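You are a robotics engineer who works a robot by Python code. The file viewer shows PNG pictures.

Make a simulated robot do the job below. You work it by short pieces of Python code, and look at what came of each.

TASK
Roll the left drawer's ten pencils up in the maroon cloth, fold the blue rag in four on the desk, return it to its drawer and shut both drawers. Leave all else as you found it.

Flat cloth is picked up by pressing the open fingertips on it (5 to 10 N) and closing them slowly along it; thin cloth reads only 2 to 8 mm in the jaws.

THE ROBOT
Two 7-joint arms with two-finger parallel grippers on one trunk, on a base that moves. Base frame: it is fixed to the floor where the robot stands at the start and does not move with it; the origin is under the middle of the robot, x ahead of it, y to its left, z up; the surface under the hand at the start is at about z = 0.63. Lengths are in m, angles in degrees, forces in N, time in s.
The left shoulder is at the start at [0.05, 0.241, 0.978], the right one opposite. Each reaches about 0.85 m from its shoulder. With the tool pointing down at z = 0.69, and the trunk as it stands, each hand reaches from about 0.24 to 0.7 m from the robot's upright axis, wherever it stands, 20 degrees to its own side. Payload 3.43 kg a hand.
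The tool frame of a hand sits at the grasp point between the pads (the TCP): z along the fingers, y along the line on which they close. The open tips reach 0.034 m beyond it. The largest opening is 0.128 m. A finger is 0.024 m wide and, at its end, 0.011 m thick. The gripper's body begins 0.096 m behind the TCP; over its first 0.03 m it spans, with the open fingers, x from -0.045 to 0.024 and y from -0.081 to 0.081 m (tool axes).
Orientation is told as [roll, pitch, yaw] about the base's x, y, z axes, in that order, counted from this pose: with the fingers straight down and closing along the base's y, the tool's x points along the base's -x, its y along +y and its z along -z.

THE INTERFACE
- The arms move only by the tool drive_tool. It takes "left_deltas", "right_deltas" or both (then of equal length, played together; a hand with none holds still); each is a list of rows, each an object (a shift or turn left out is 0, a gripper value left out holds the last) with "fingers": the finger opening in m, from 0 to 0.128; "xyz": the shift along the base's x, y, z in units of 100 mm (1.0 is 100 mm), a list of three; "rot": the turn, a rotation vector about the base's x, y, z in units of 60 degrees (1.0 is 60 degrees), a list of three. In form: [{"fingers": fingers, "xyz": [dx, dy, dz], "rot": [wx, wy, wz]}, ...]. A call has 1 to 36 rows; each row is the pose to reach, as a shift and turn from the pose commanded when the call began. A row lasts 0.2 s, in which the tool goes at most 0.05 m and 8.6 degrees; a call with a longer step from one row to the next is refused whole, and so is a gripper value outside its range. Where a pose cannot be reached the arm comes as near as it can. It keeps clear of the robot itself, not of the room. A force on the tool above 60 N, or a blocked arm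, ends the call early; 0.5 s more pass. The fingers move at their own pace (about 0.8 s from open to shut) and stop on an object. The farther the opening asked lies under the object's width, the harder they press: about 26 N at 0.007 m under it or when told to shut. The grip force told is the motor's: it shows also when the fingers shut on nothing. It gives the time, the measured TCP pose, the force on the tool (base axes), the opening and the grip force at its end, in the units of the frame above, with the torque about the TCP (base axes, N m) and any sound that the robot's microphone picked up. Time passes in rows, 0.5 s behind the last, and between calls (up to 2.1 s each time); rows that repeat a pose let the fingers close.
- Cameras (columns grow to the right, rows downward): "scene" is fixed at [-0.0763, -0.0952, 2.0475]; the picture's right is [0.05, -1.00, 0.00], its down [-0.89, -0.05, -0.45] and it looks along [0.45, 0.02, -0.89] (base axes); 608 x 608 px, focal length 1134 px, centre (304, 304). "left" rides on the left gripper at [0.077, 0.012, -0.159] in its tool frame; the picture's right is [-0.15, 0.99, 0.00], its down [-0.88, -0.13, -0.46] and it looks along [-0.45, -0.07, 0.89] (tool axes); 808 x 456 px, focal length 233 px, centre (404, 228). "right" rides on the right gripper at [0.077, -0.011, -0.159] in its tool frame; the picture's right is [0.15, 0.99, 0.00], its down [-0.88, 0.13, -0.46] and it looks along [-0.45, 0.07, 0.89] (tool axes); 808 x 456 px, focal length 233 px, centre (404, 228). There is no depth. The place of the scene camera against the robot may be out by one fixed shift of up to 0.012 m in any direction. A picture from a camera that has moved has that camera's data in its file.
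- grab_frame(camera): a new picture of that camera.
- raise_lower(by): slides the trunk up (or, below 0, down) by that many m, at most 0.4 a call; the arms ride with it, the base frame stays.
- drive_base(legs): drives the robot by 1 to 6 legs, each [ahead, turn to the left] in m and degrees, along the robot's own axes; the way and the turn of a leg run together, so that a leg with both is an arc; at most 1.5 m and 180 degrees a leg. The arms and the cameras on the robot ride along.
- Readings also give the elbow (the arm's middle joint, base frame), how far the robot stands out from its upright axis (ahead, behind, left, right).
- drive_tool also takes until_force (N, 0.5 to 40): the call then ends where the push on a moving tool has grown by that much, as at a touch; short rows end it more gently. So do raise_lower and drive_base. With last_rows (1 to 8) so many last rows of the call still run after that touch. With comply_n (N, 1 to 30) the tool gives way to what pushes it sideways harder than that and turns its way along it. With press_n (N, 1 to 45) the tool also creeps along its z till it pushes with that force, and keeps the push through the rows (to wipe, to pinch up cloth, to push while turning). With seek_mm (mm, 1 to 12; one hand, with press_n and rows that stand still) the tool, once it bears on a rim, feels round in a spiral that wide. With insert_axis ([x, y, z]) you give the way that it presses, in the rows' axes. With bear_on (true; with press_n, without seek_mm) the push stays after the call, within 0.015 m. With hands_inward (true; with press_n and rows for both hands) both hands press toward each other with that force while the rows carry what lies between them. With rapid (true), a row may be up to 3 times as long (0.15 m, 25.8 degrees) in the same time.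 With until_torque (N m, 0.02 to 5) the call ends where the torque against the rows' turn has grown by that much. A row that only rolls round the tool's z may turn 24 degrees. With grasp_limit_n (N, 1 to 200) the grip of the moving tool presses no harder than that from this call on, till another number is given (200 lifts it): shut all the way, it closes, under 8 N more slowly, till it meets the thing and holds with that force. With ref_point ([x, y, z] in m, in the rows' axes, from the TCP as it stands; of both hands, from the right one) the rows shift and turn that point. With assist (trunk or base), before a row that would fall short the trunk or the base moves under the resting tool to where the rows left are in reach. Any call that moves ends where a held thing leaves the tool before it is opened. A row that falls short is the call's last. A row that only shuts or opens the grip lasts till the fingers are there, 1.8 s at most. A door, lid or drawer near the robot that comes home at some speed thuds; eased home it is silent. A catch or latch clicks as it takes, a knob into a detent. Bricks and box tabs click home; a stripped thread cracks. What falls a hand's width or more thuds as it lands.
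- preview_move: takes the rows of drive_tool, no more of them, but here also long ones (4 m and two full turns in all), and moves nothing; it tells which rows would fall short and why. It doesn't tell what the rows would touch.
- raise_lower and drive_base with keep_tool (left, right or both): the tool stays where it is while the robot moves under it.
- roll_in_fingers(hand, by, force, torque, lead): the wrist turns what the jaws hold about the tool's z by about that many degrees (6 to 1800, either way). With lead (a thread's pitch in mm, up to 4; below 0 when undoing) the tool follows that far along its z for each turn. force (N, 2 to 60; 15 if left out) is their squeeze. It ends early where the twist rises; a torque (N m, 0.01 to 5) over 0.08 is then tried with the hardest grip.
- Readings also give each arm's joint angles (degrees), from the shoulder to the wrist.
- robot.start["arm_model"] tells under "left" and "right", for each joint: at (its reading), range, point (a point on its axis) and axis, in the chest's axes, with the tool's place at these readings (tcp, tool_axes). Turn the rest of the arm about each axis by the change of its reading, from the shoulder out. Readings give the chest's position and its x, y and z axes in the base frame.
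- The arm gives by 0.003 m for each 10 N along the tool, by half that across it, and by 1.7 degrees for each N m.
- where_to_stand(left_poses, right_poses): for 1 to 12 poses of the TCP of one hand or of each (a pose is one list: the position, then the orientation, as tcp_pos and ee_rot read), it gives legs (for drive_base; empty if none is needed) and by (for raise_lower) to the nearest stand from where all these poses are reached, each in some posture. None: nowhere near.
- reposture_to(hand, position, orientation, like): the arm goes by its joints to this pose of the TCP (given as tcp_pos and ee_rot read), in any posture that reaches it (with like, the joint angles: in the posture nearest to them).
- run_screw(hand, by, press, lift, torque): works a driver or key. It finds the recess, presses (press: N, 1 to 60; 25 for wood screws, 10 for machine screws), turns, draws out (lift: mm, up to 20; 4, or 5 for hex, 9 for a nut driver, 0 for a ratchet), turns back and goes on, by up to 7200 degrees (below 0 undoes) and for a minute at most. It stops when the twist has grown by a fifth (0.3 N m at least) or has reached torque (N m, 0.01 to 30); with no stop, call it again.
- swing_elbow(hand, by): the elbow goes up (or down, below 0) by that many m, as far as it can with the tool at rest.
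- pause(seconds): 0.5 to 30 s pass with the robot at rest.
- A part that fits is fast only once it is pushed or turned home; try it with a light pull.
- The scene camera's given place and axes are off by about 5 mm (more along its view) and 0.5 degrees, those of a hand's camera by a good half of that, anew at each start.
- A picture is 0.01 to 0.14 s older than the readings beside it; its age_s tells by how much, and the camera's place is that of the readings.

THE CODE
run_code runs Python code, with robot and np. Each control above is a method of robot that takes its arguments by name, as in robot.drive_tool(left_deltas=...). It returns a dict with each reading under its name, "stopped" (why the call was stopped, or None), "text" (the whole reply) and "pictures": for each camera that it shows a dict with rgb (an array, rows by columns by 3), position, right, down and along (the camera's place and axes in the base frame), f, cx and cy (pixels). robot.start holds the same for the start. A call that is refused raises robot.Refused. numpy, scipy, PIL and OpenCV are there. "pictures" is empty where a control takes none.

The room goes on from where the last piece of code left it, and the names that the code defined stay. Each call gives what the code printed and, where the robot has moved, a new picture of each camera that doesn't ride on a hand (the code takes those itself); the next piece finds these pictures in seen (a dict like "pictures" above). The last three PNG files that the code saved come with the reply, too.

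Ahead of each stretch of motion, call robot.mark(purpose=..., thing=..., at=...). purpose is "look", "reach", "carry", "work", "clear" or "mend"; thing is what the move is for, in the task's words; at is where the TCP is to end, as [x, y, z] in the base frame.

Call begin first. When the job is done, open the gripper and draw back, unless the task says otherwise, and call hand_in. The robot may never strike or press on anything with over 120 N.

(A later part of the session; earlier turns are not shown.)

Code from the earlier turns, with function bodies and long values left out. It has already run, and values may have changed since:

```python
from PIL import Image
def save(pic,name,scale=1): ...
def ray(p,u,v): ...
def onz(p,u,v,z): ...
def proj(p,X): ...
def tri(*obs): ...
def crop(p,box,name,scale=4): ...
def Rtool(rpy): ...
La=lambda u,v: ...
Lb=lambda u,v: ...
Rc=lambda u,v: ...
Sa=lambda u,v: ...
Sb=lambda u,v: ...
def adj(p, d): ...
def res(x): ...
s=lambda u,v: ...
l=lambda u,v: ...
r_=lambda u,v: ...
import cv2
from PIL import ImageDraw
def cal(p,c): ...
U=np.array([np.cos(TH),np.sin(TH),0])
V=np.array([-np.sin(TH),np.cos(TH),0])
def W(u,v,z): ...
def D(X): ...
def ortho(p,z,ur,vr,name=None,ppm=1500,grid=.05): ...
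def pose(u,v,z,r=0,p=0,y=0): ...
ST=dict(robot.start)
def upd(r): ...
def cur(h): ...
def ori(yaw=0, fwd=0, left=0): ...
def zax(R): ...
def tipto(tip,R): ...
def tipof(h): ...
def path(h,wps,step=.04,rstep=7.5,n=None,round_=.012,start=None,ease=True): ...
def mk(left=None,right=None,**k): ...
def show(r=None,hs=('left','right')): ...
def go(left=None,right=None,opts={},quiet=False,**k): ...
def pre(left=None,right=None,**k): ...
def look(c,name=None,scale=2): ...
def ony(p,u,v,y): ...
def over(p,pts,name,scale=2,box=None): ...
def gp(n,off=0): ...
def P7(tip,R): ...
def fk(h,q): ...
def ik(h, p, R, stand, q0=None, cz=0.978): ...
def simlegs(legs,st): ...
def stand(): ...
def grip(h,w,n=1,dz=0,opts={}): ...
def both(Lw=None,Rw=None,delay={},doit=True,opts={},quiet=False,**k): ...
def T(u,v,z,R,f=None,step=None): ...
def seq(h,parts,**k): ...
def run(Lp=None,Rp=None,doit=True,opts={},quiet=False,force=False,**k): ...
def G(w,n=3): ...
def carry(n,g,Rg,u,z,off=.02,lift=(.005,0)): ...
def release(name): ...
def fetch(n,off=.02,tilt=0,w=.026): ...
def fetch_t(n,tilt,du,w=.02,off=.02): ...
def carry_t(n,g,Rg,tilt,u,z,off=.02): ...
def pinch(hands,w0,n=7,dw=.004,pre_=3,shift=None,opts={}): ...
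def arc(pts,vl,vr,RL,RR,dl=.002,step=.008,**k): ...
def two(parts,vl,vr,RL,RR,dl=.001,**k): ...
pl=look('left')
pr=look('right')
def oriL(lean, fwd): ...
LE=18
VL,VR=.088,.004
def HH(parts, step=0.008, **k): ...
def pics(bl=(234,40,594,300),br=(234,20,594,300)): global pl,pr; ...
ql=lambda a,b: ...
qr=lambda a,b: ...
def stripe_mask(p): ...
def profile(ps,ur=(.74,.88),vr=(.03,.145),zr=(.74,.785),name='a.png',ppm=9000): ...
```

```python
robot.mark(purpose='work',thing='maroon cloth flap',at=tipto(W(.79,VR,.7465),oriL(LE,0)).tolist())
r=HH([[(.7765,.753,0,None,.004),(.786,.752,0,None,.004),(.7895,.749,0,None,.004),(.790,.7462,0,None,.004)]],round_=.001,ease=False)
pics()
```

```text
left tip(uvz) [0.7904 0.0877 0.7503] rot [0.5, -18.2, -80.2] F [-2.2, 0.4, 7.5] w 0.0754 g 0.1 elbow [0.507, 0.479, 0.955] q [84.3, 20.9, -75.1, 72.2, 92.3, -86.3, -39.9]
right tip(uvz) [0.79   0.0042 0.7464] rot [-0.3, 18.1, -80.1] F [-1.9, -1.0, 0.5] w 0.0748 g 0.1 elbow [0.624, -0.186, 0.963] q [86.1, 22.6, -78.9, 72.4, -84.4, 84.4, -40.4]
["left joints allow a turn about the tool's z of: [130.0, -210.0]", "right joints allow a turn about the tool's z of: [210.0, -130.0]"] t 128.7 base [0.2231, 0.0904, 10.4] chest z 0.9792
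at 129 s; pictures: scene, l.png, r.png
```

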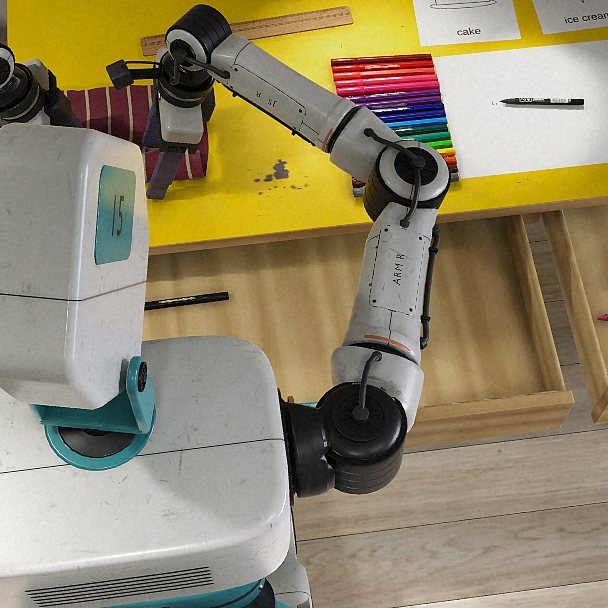

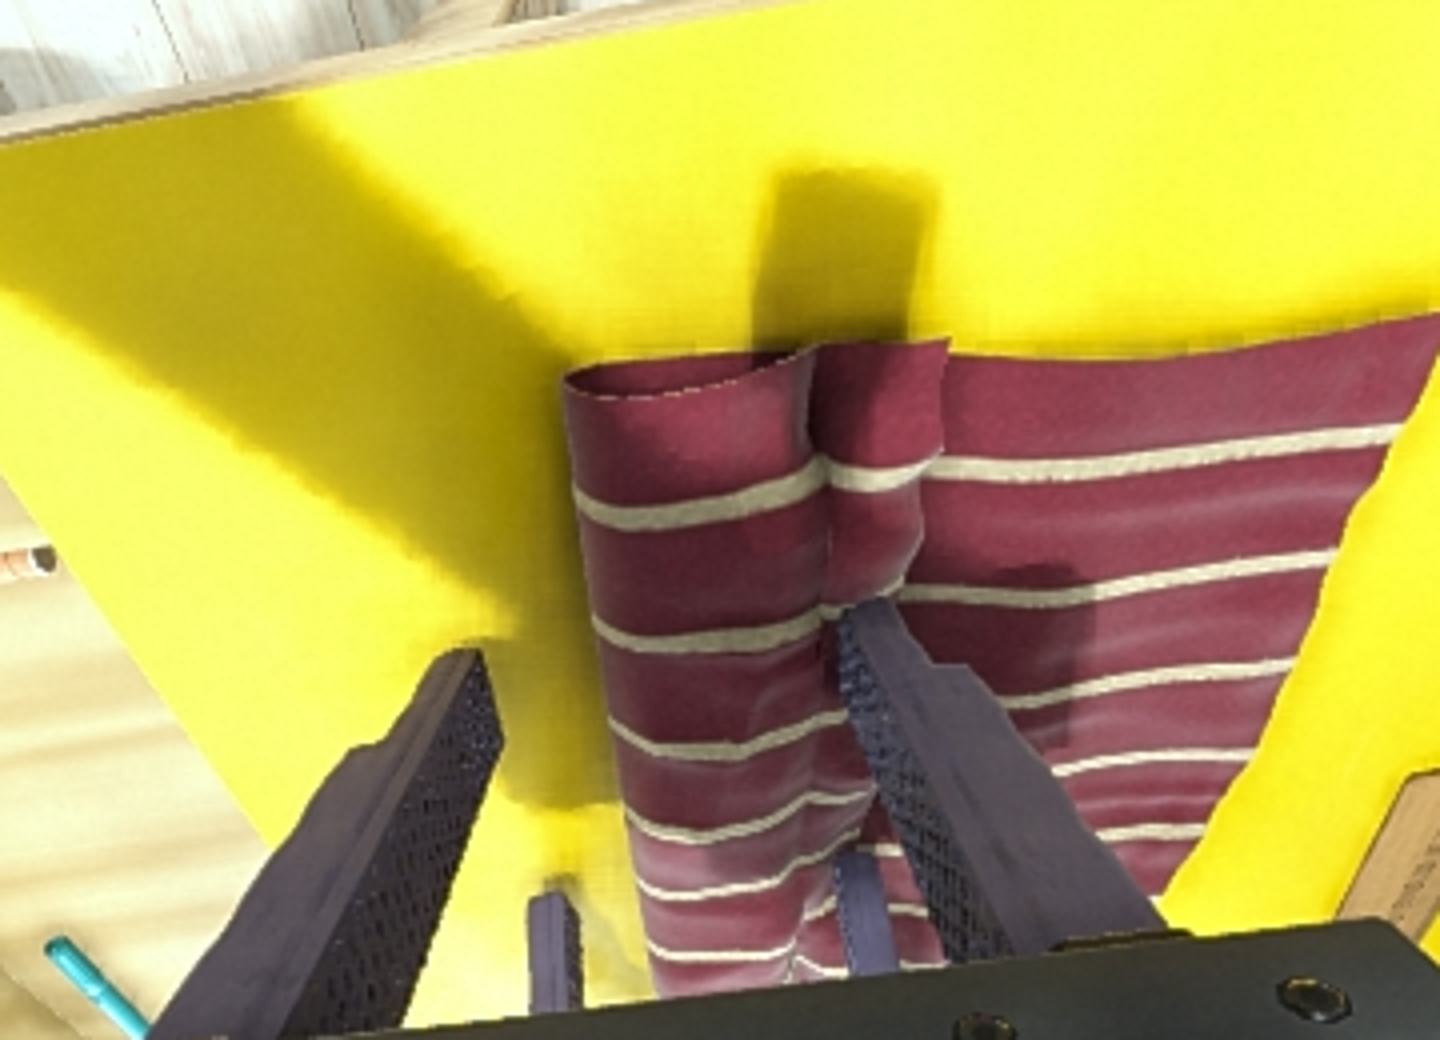

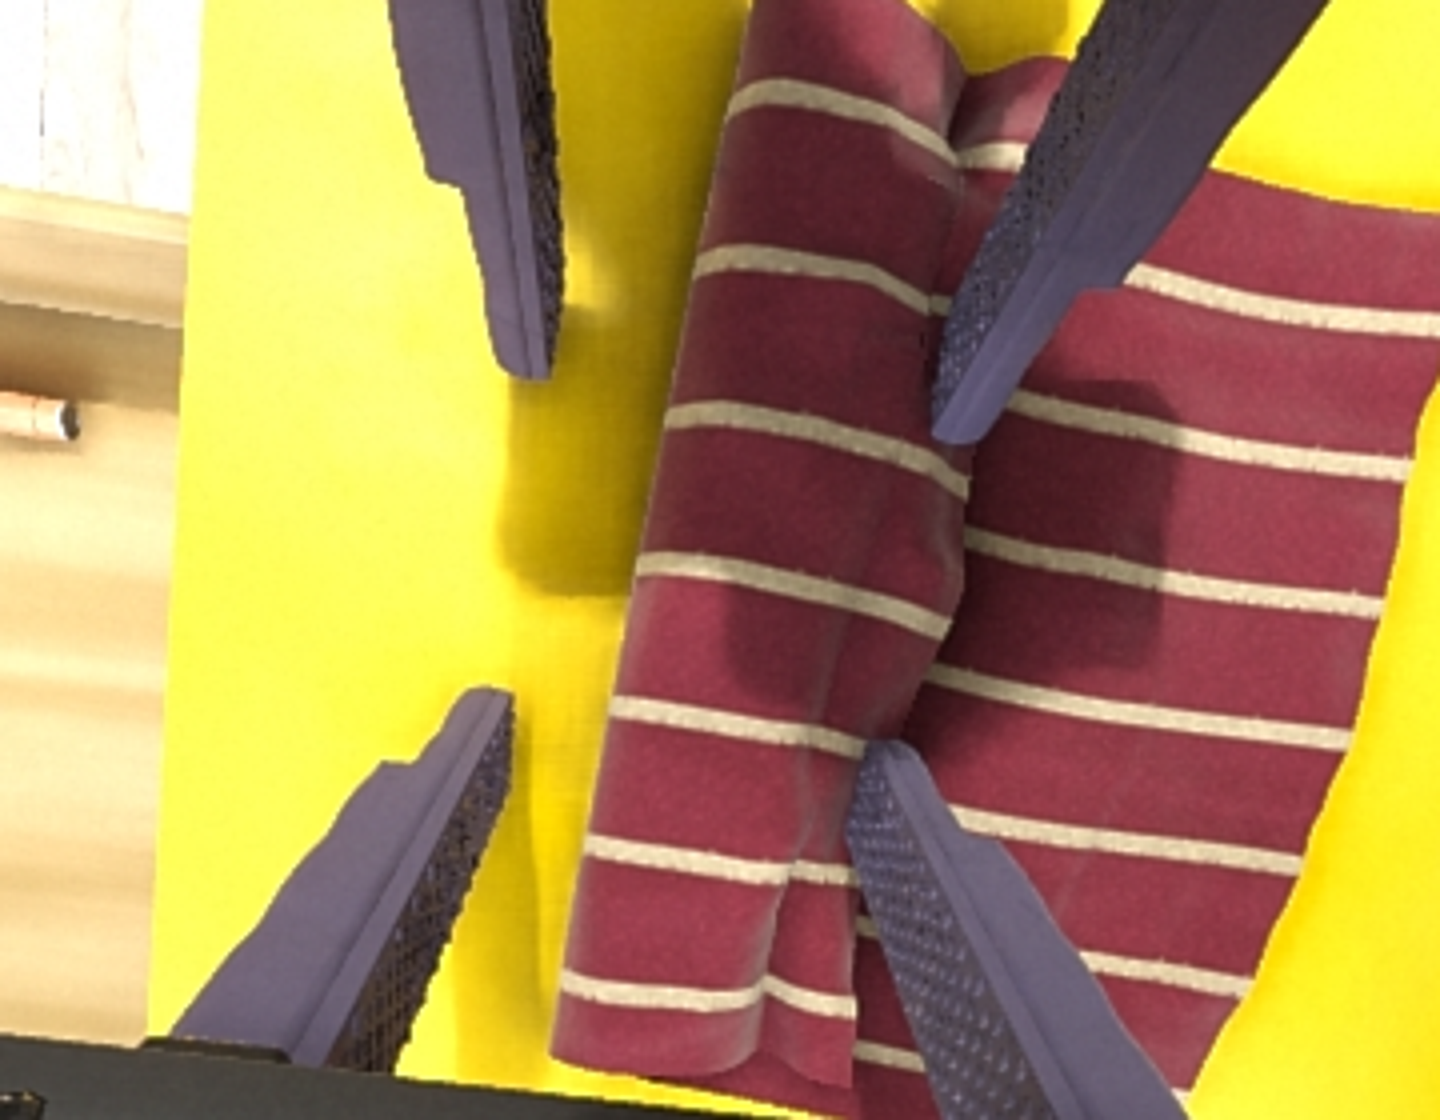

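```python
def raw(pts):
    out=[]
    for p in pts:
        row={'xyz':(W(p[0],0,p[1])*10).round(5).tolist()}
        if len(p)>2: row['fingers']=p[2]
        out.append(row)
    return out
r=upd(robot.drive_tool(left_deltas=raw([(.001,.002),(.004,.002),(.0065,.001),(.007,-.0005)]),right_deltas=raw([(0,0),(.001,0),(.002,0),(.003,-.0005)])));show(r)
pics()
```

```text
left tip(uvz) [0.7979 0.0872 0.7501] rot [0.6, -18.3, -80.2] F [-1.2, -0.4, 7.4] w 0.0756 g 0.2 elbow [0.509, 0.476, 0.959] q [85.6, 20.1, -76.7, 69.8, 93.6, -85.4, -41.4]
right tip(uvz) [0.793  0.0035 0.7459] rot [-0.2, 18.1, -80.1] F [-1.2, -1.1, -0.1] w 0.0748 g 0.5 elbow [0.625, -0.185, 0.962] q [86.3, 22.3, -78.9, 71.5, -84.4, 84.6, -41.0]
["left joints allow a turn about the tool's z of: [130.0, -210.0]", "right joints allow a turn about the tool's z of: [210.0, -130.0]"] t 130.3 base [0.2232, 0.0904, 10.4] chest z 0.9775
at 131 s; pictures: scene, l.png, r.png
```

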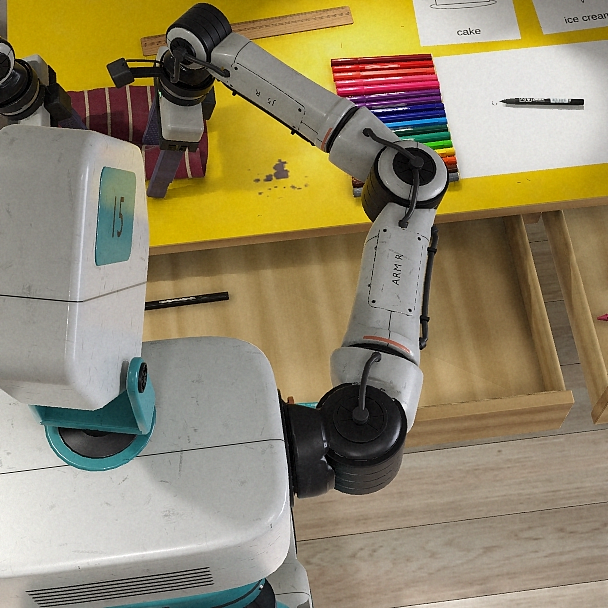

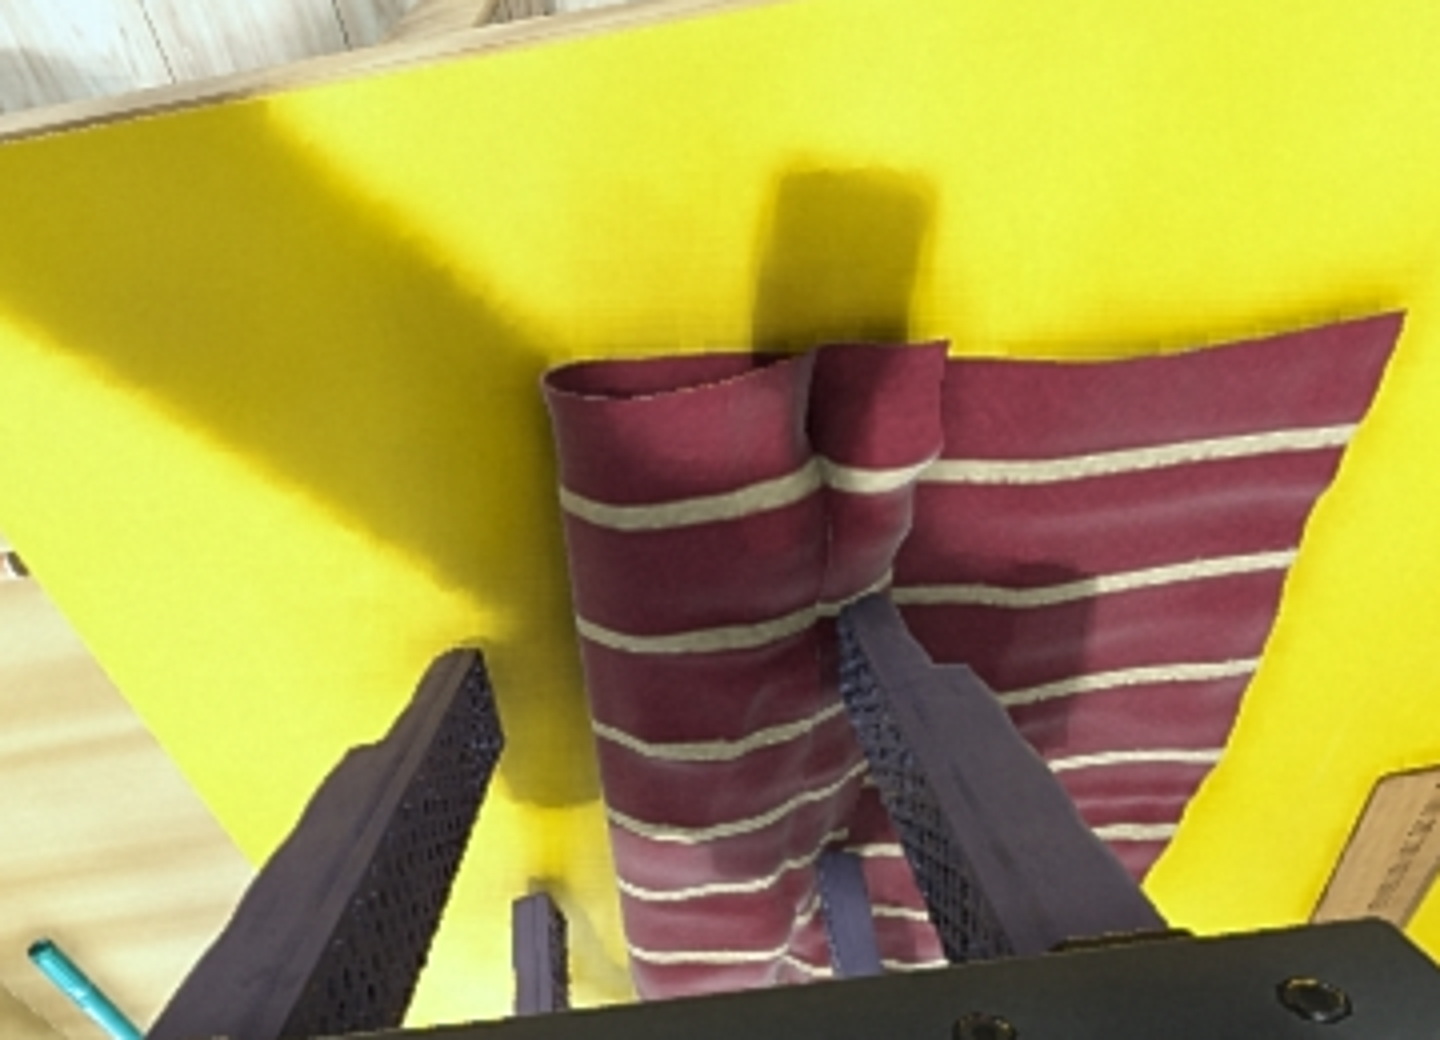

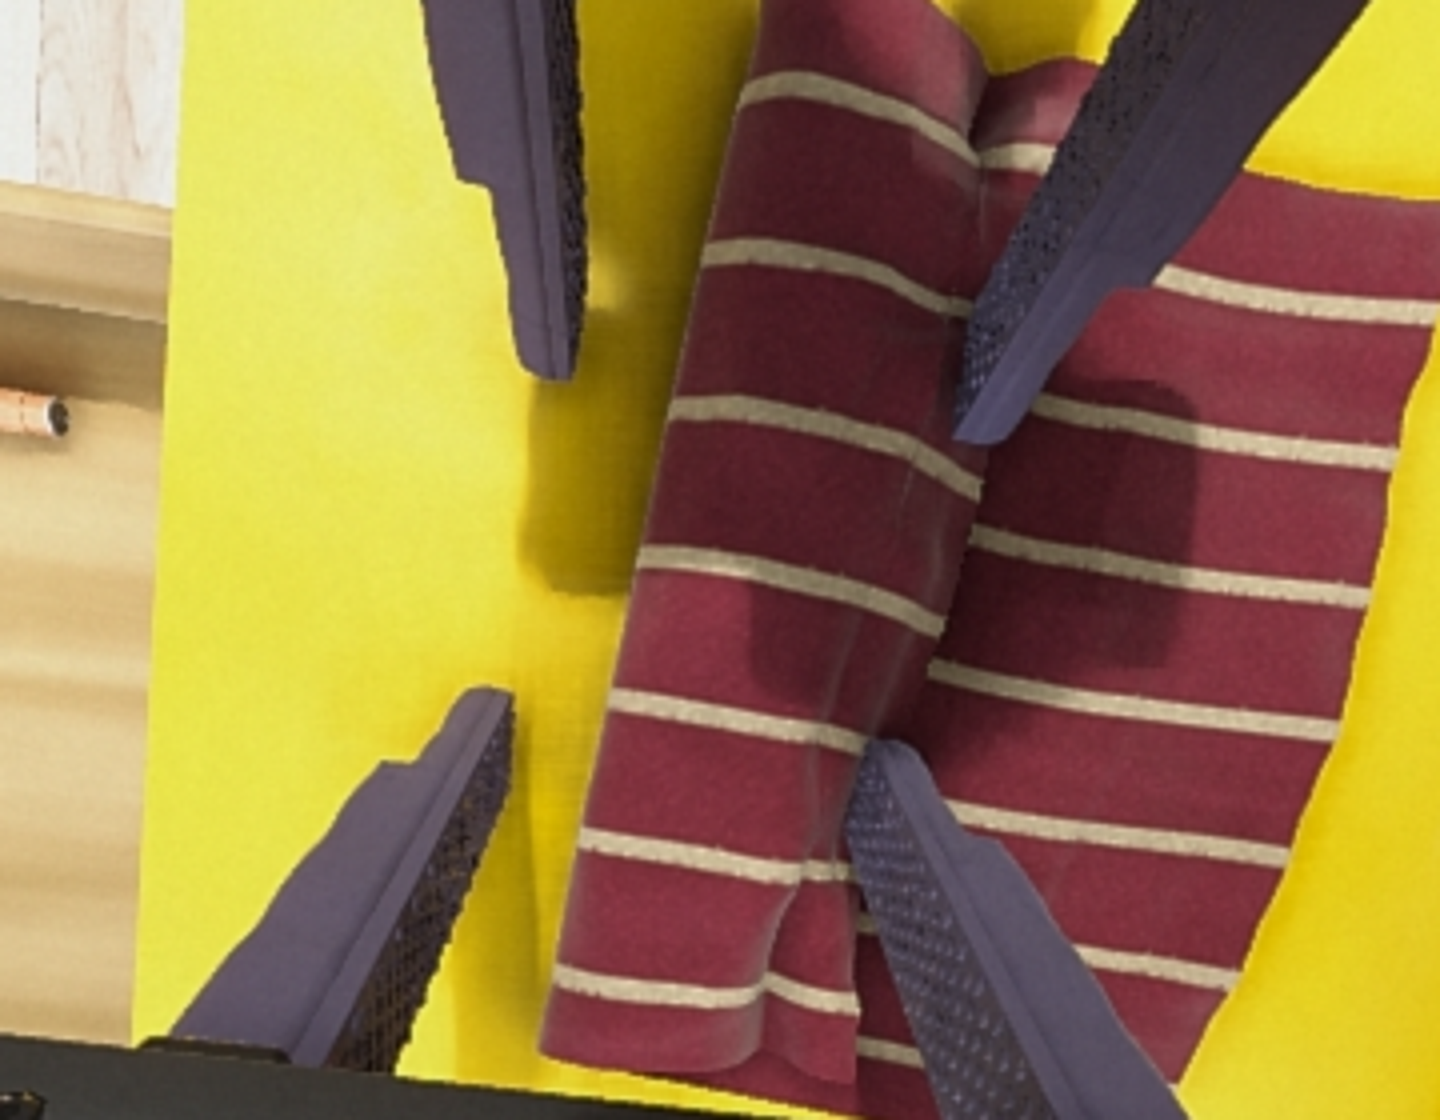

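```python
r=upd(robot.drive_tool(left_deltas=raw([(0,.005),(0,.009),(.003,.0095,.086),(.007,.009,.086),(.0075,.005),(.0075,.002),(.0075,0)])));show(r)
pics()
```

```text
left tip(uvz) [0.8041 0.0883 0.7454] rot [-0.1, -18.0, -79.9] F [0.3, 1.6, 3.0] w 0.0856 g 0.1 elbow [0.512, 0.469, 0.958] q [85.3, 18.8, -76.5, 66.7, 93.5, -86.0, -43.0]
right tip(uvz) [0.7933 0.0036 0.7455] rot [-0.3, 18.1, -80.1] F [-1.4, -1.1, 0.1] w 0.0748 g 0.1 elbow [0.625, -0.185, 0.962] q [86.3, 22.3, -78.9, 71.5, -84.4, 84.6, -41.0]
["left joints allow a turn about the tool's z of: [120.0, -210.0]"] t 132.5 base [0.2231, 0.0904, 10.4] chest z 0.9774
at 133 s; pictures: scene, l.png, r.png
```

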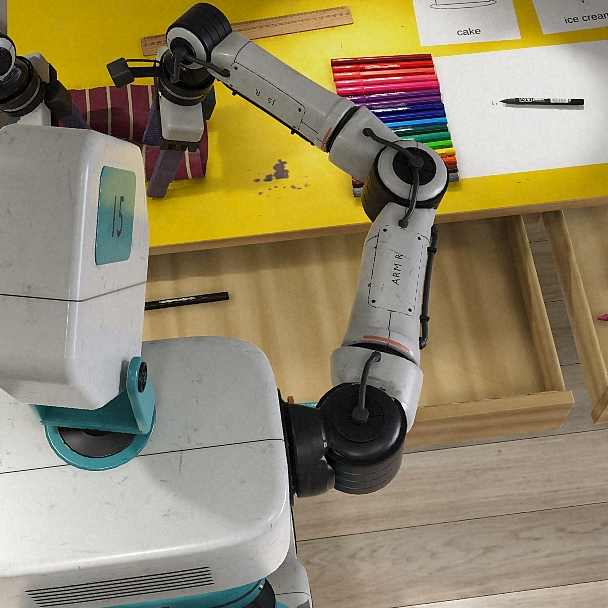

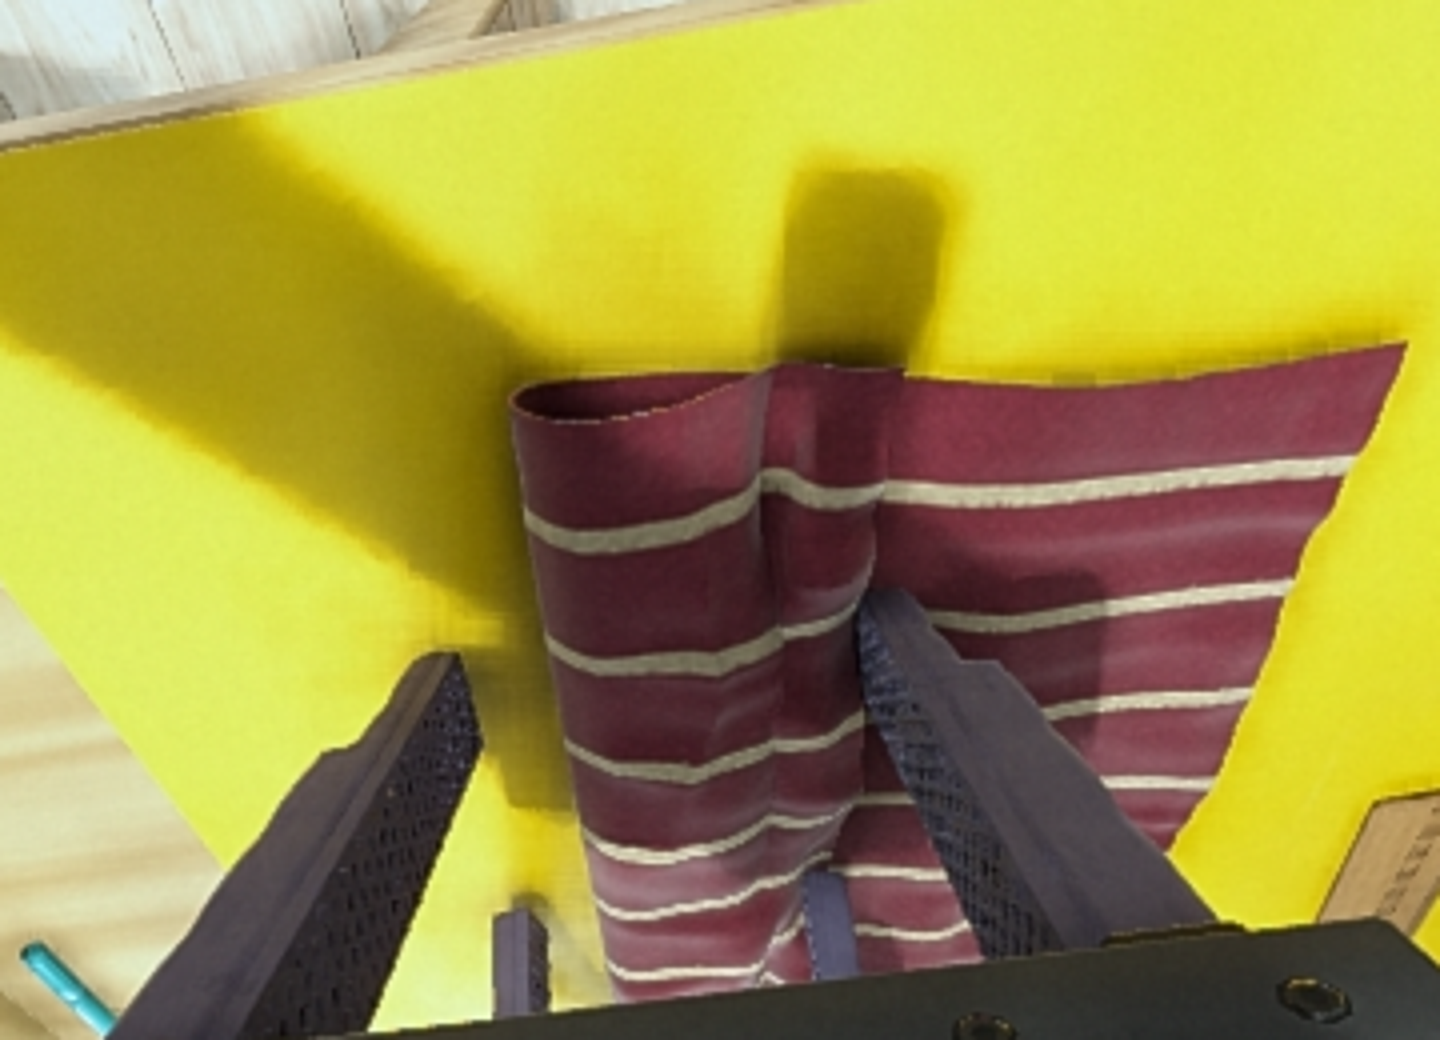

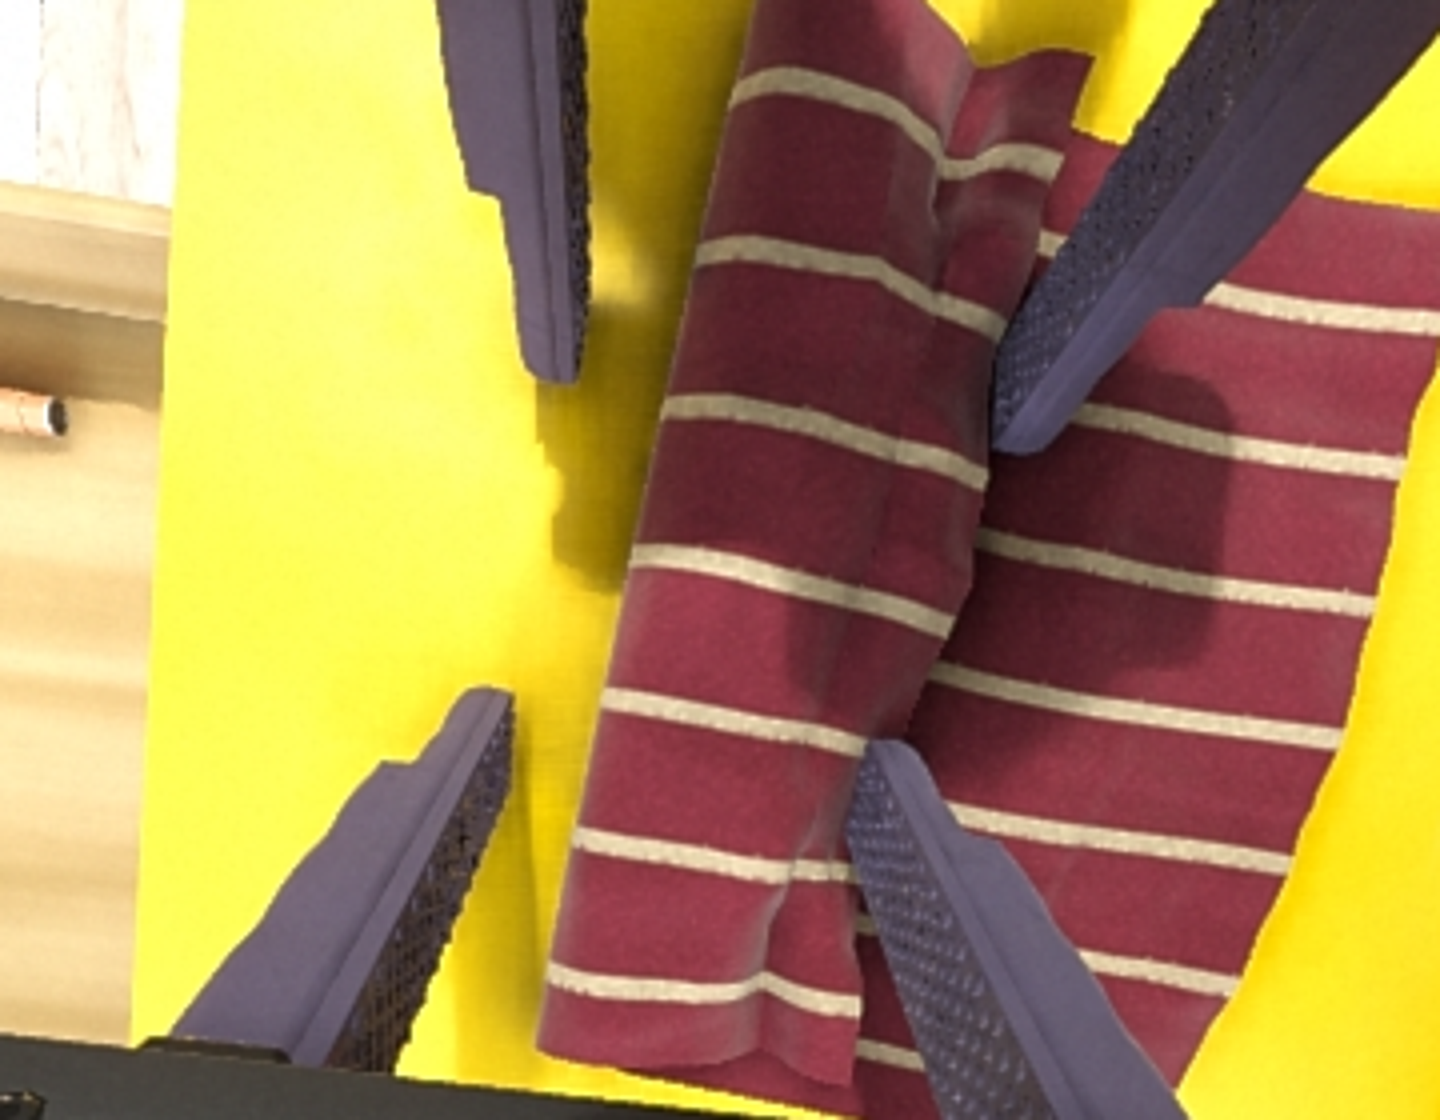

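```python
def jaws(h,FN,n,dz=0):
    u0=D(tipof(h))[0];w0=ST[h+'_width'];K=np.array([(u0+w0/2,u0-w0/2)]+FN);rows=[]
    for i in range(len(FN)):
        for t in np.arange(1,n[i]+1)/n[i]:
            F,N=K[i]*(1-t)+K[i+1]*t;rows.append({'xyz':(W((F+N)/2-u0,0,dz)*10).round(5).tolist(),'fingers':round(float(F-N),4)})
    return rows
robot.mark(purpose='work',thing='pencils in the maroon cloth',at=tipto(W(.793,VR,.7455),oriL(LE,0)).tolist())
r=upd(robot.drive_tool(left_deltas=jaws('left',[(.829,.771),(.810,.778)],[4,7]),right_deltas=jaws('right',[(.827,.769),(.808,.776)],[4,7]),grasp_limit_n=8));show(r)
pics()
```

```text
STOPPED: stopped in row 11 (right hand): the held thing left the tool; the commanded pose is now the measured one
left tip(uvz) [0.794  0.0883 0.746 ] rot [0.1, -18.1, -80.1] F [1.0, -0.5, 3.2] w 0.0324 g 4.5 elbow [0.508, 0.477, 0.955] q [84.8, 20.4, -76.2, 70.5, 93.2, -85.9, -41.0]
right tip(uvz) [0.7921 0.0039 0.7461] rot [0.0, 18.3, -80.1] F [-0.8, -0.3, 1.9] w 0.0328 g 2.5 elbow [0.624, -0.187, 0.962] q [86.2, 22.7, -78.8, 72.3, -84.5, 84.3, -40.6]
["left joints allow a turn about the tool's z of: [130.0, -210.0]", "right joints allow a turn about the tool's z of: [210.0, -130.0]", 'stopped in row 11 (right hand): the held thing left the tool; the commanded pose is now the measured one'] t 147.6 base [0.2231, 0.0904, 10.4] chest z 0.9774
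at 148 s; pictures: scene, l.png, r.png
```

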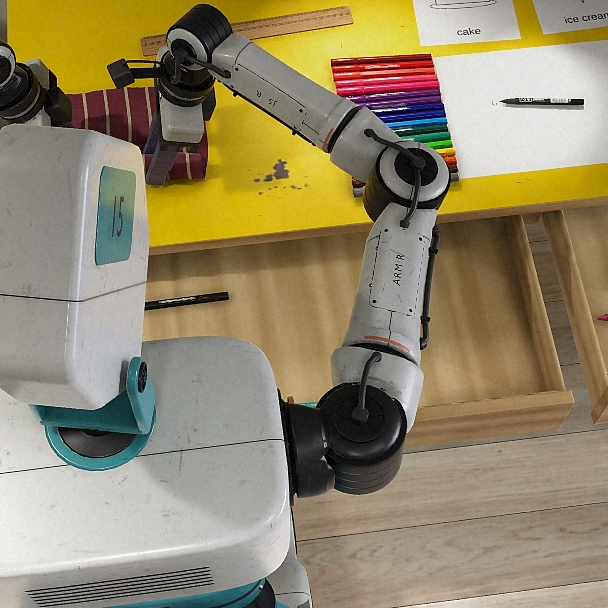

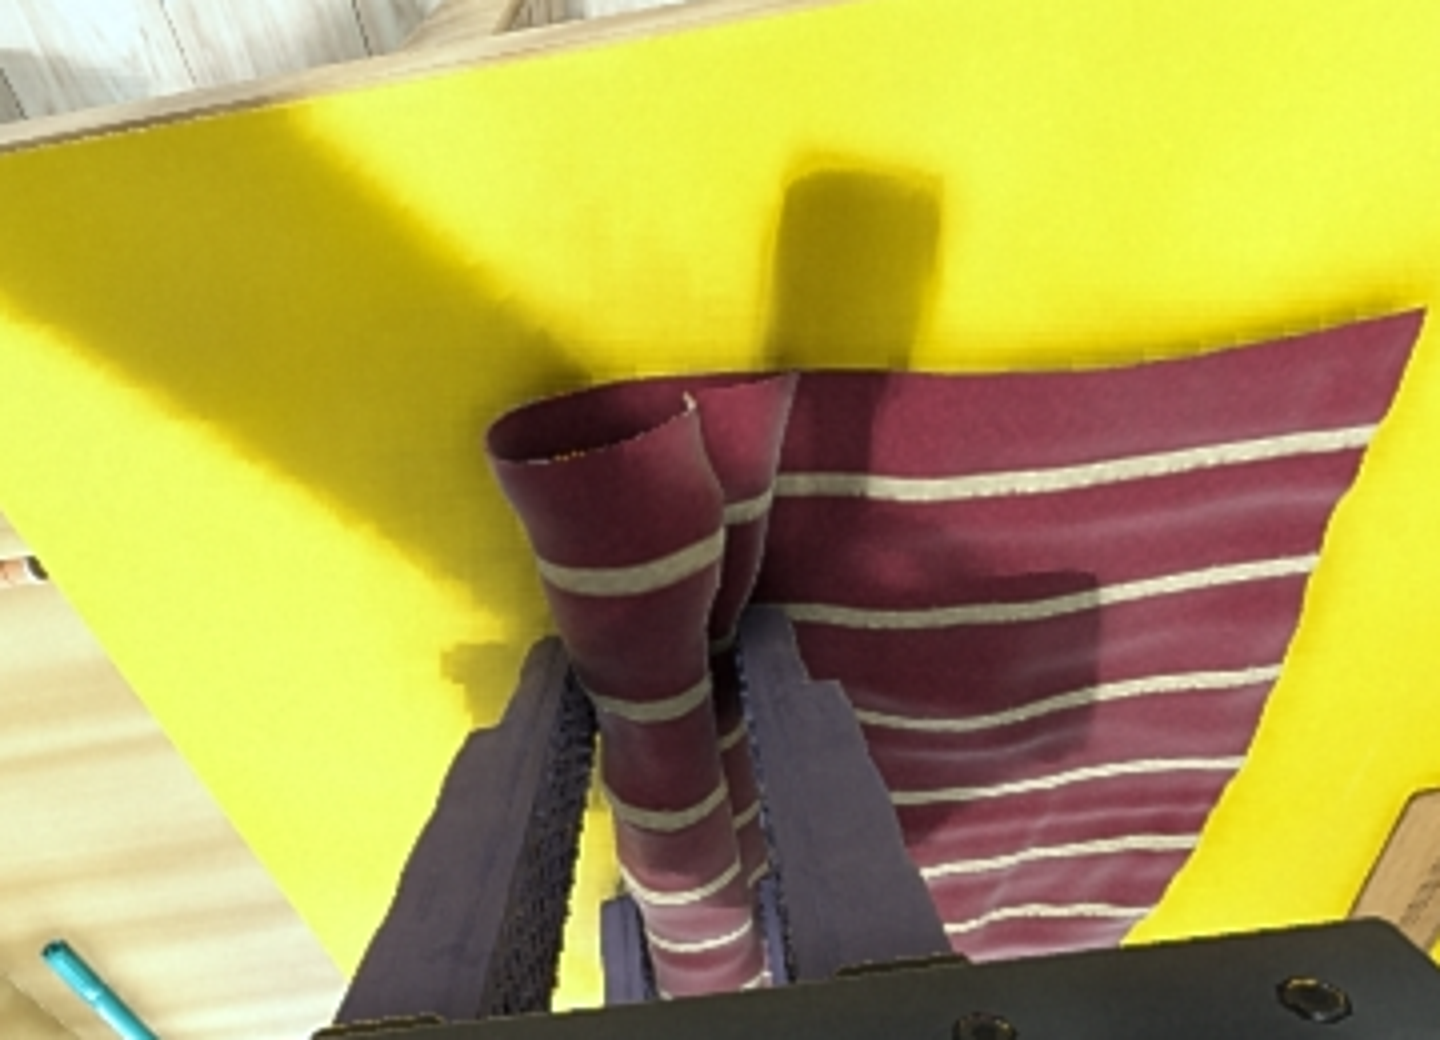

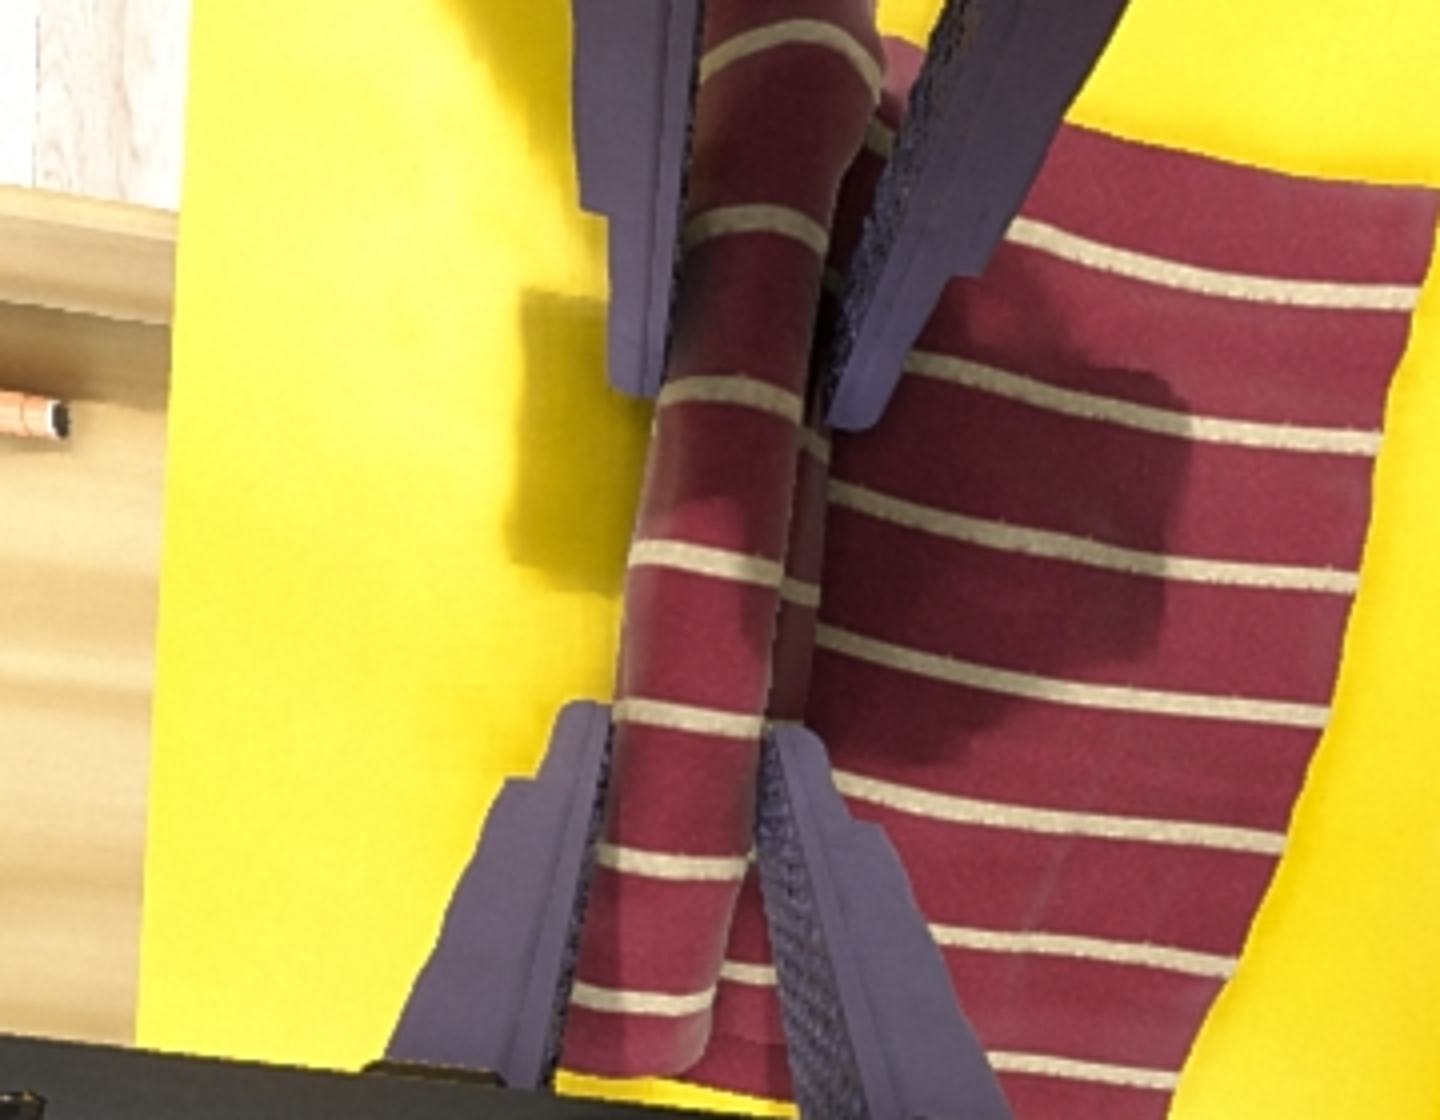

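```python
rows=[{'xyz':[0,0,-.005],'fingers':.023}]*2
r=upd(robot.drive_tool(left_deltas=rows,right_deltas=rows,grasp_limit_n=6));show(r)
pics()
```

```text
left tip(uvz) [0.7936 0.0882 0.746 ] rot [0.1, -18.1, -80.1] F [0.9, -0.1, 2.7] w 0.0322 g 4.8 elbow [0.508, 0.477, 0.955] q [84.8, 20.4, -76.2, 70.7, 93.2, -85.9, -40.9]
right tip(uvz) [0.7922 0.0039 0.7461] rot [0.0, 18.3, -80.1] F [-1.0, -0.5, 2.0] w 0.032 g 6.3 elbow [0.624, -0.187, 0.962] q [86.2, 22.7, -78.8, 72.3, -84.5, 84.3, -40.6]
["left joints allow a turn about the tool's z of: [130.0, -210.0]", "right joints allow a turn about the tool's z of: [210.0, -130.0]"] t 148.8 base [0.2231, 0.0904, 10.4] chest z 0.9775
at 150 s; pictures: scene, l.png, r.png
```

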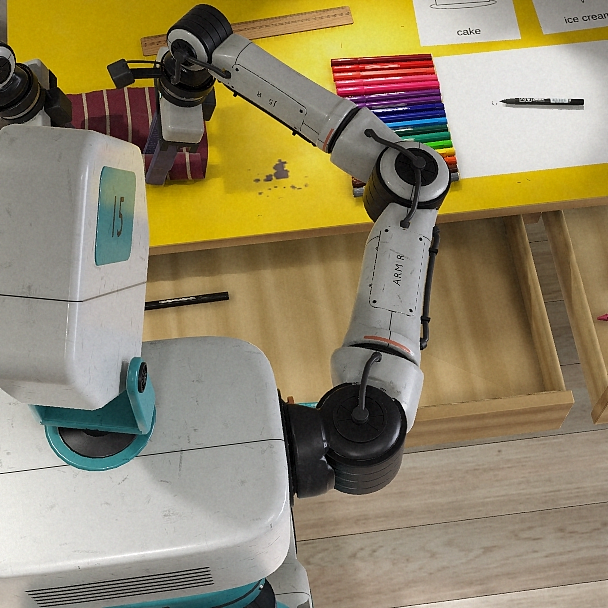

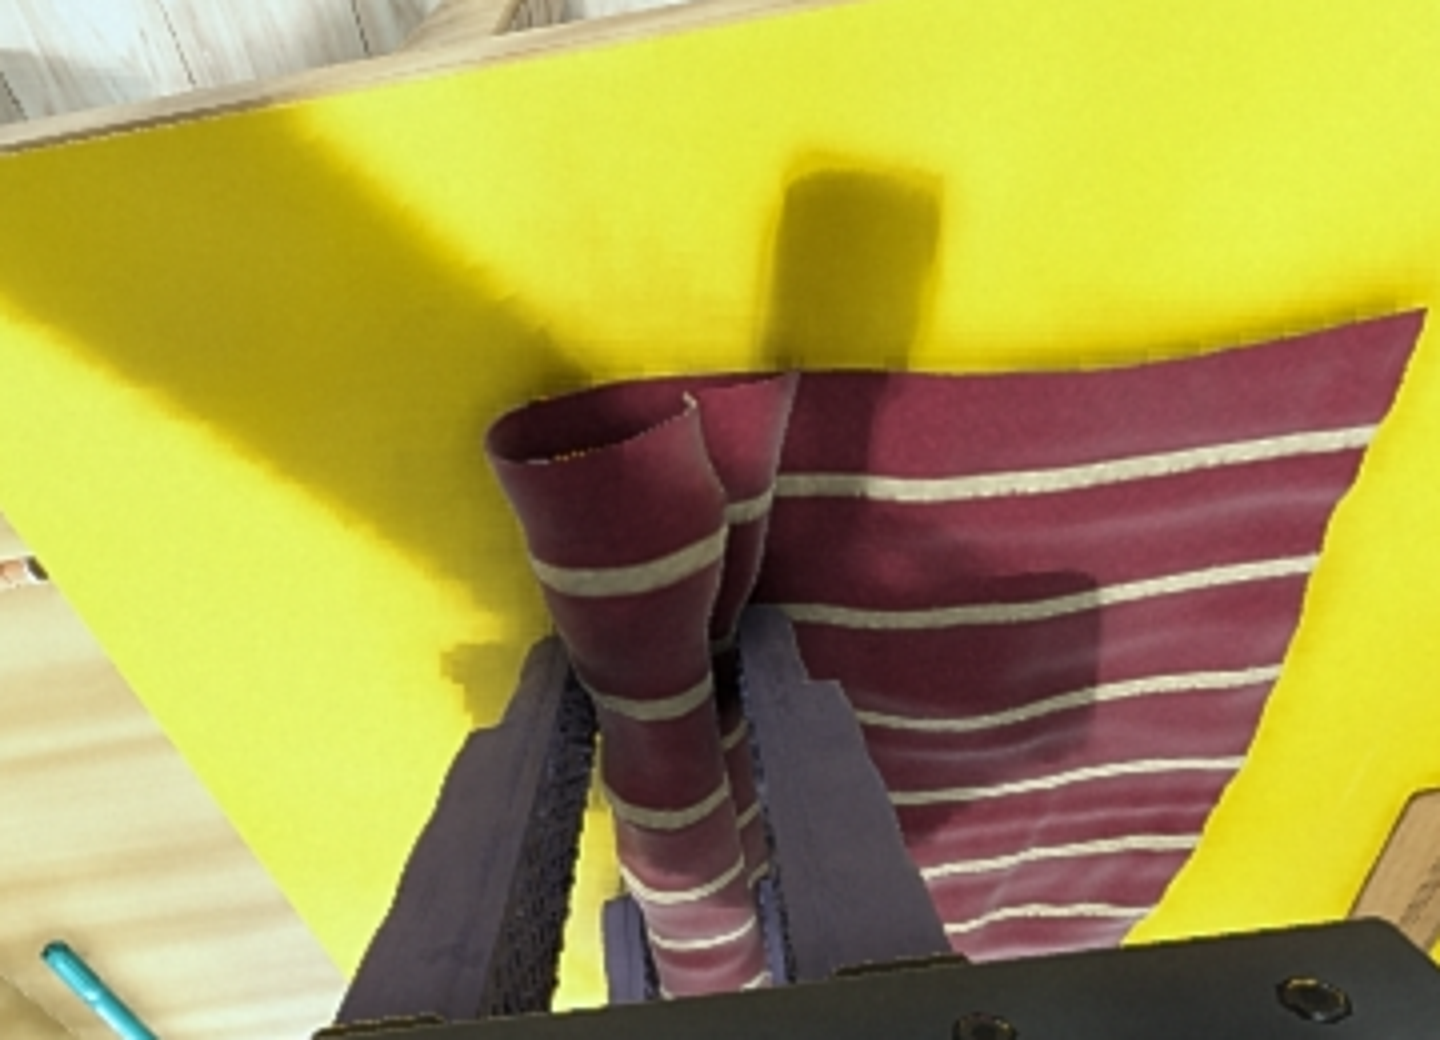

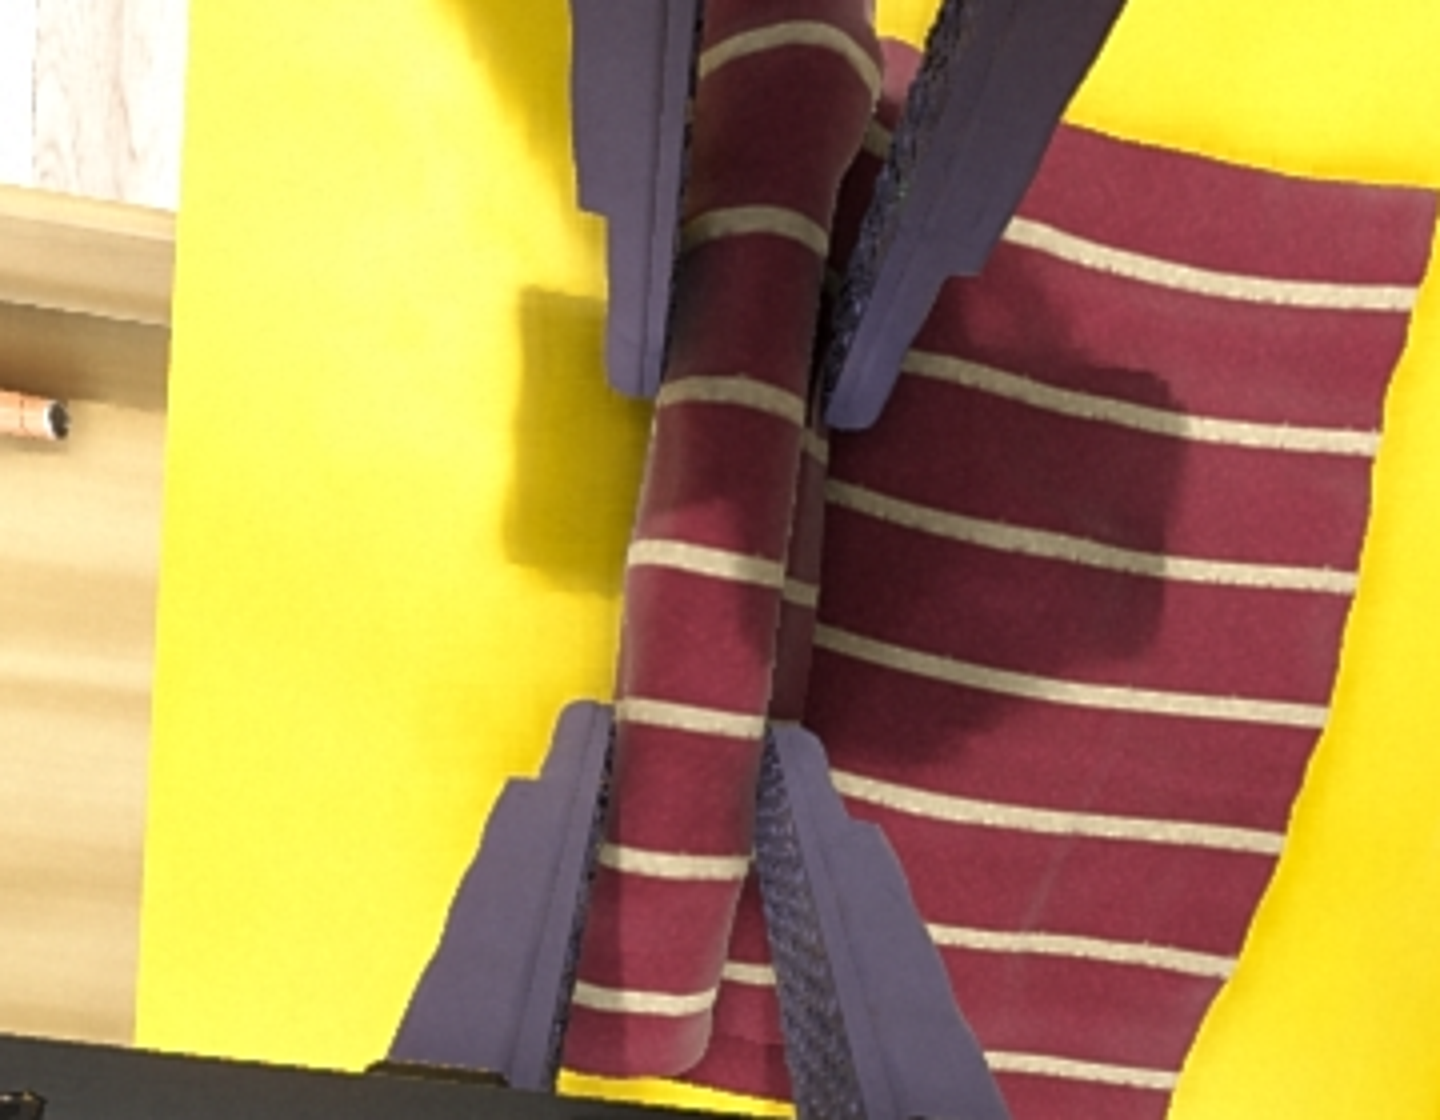

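```python
def zc(t,w=.032,z0=.7425): 
    a=np.radians(abs(t));return z0+(w/2+.0095)*np.sin(a)+.0035*np.cos(a)
robot.mark(purpose='work',thing='pencils in the maroon cloth',at=tipto(W(.712,VR,zc(40)),oriL(LE,-40)).tolist())
r=HH([[(.787,zc(6)+.0005,-6),(.775,zc(14)+.0005,-14),(.745,zc(28)+.0005,-28),(.712,zc(40),-40)]],rstep=4)
pics((234,40,594,320),(234,0,594,320))
```

```text
left tip(uvz) [0.7126 0.0881 0.7614] rot [-41.6, -13.9, -68.2] F [2.8, -1.1, 3.4] w 0.0322 g 3.9 elbow [0.54, 0.377, 0.962] q [86.7, 1.1, -83.9, 25.9, 119.5, -115.2, -50.8]
right tip(uvz) [0.7121 0.0042 0.7609] rot [-41.6, 13.8, -92.0] F [-1.2, -1.4, 2.8] w 0.0318 g 5.3 elbow [0.623, -0.086, 0.958] q [85.9, 4.1, -81.9, 30.1, -61.6, 114.8, -48.9]
["left joints allow a turn about the tool's z of: [120.0, -220.0]", "right joints allow a turn about the tool's z of: [220.0, -120.0]"] t 153.1 base [0.2231, 0.0904, 10.4] chest z 0.9774
at 153 s; pictures: scene, l.png, r.png
```

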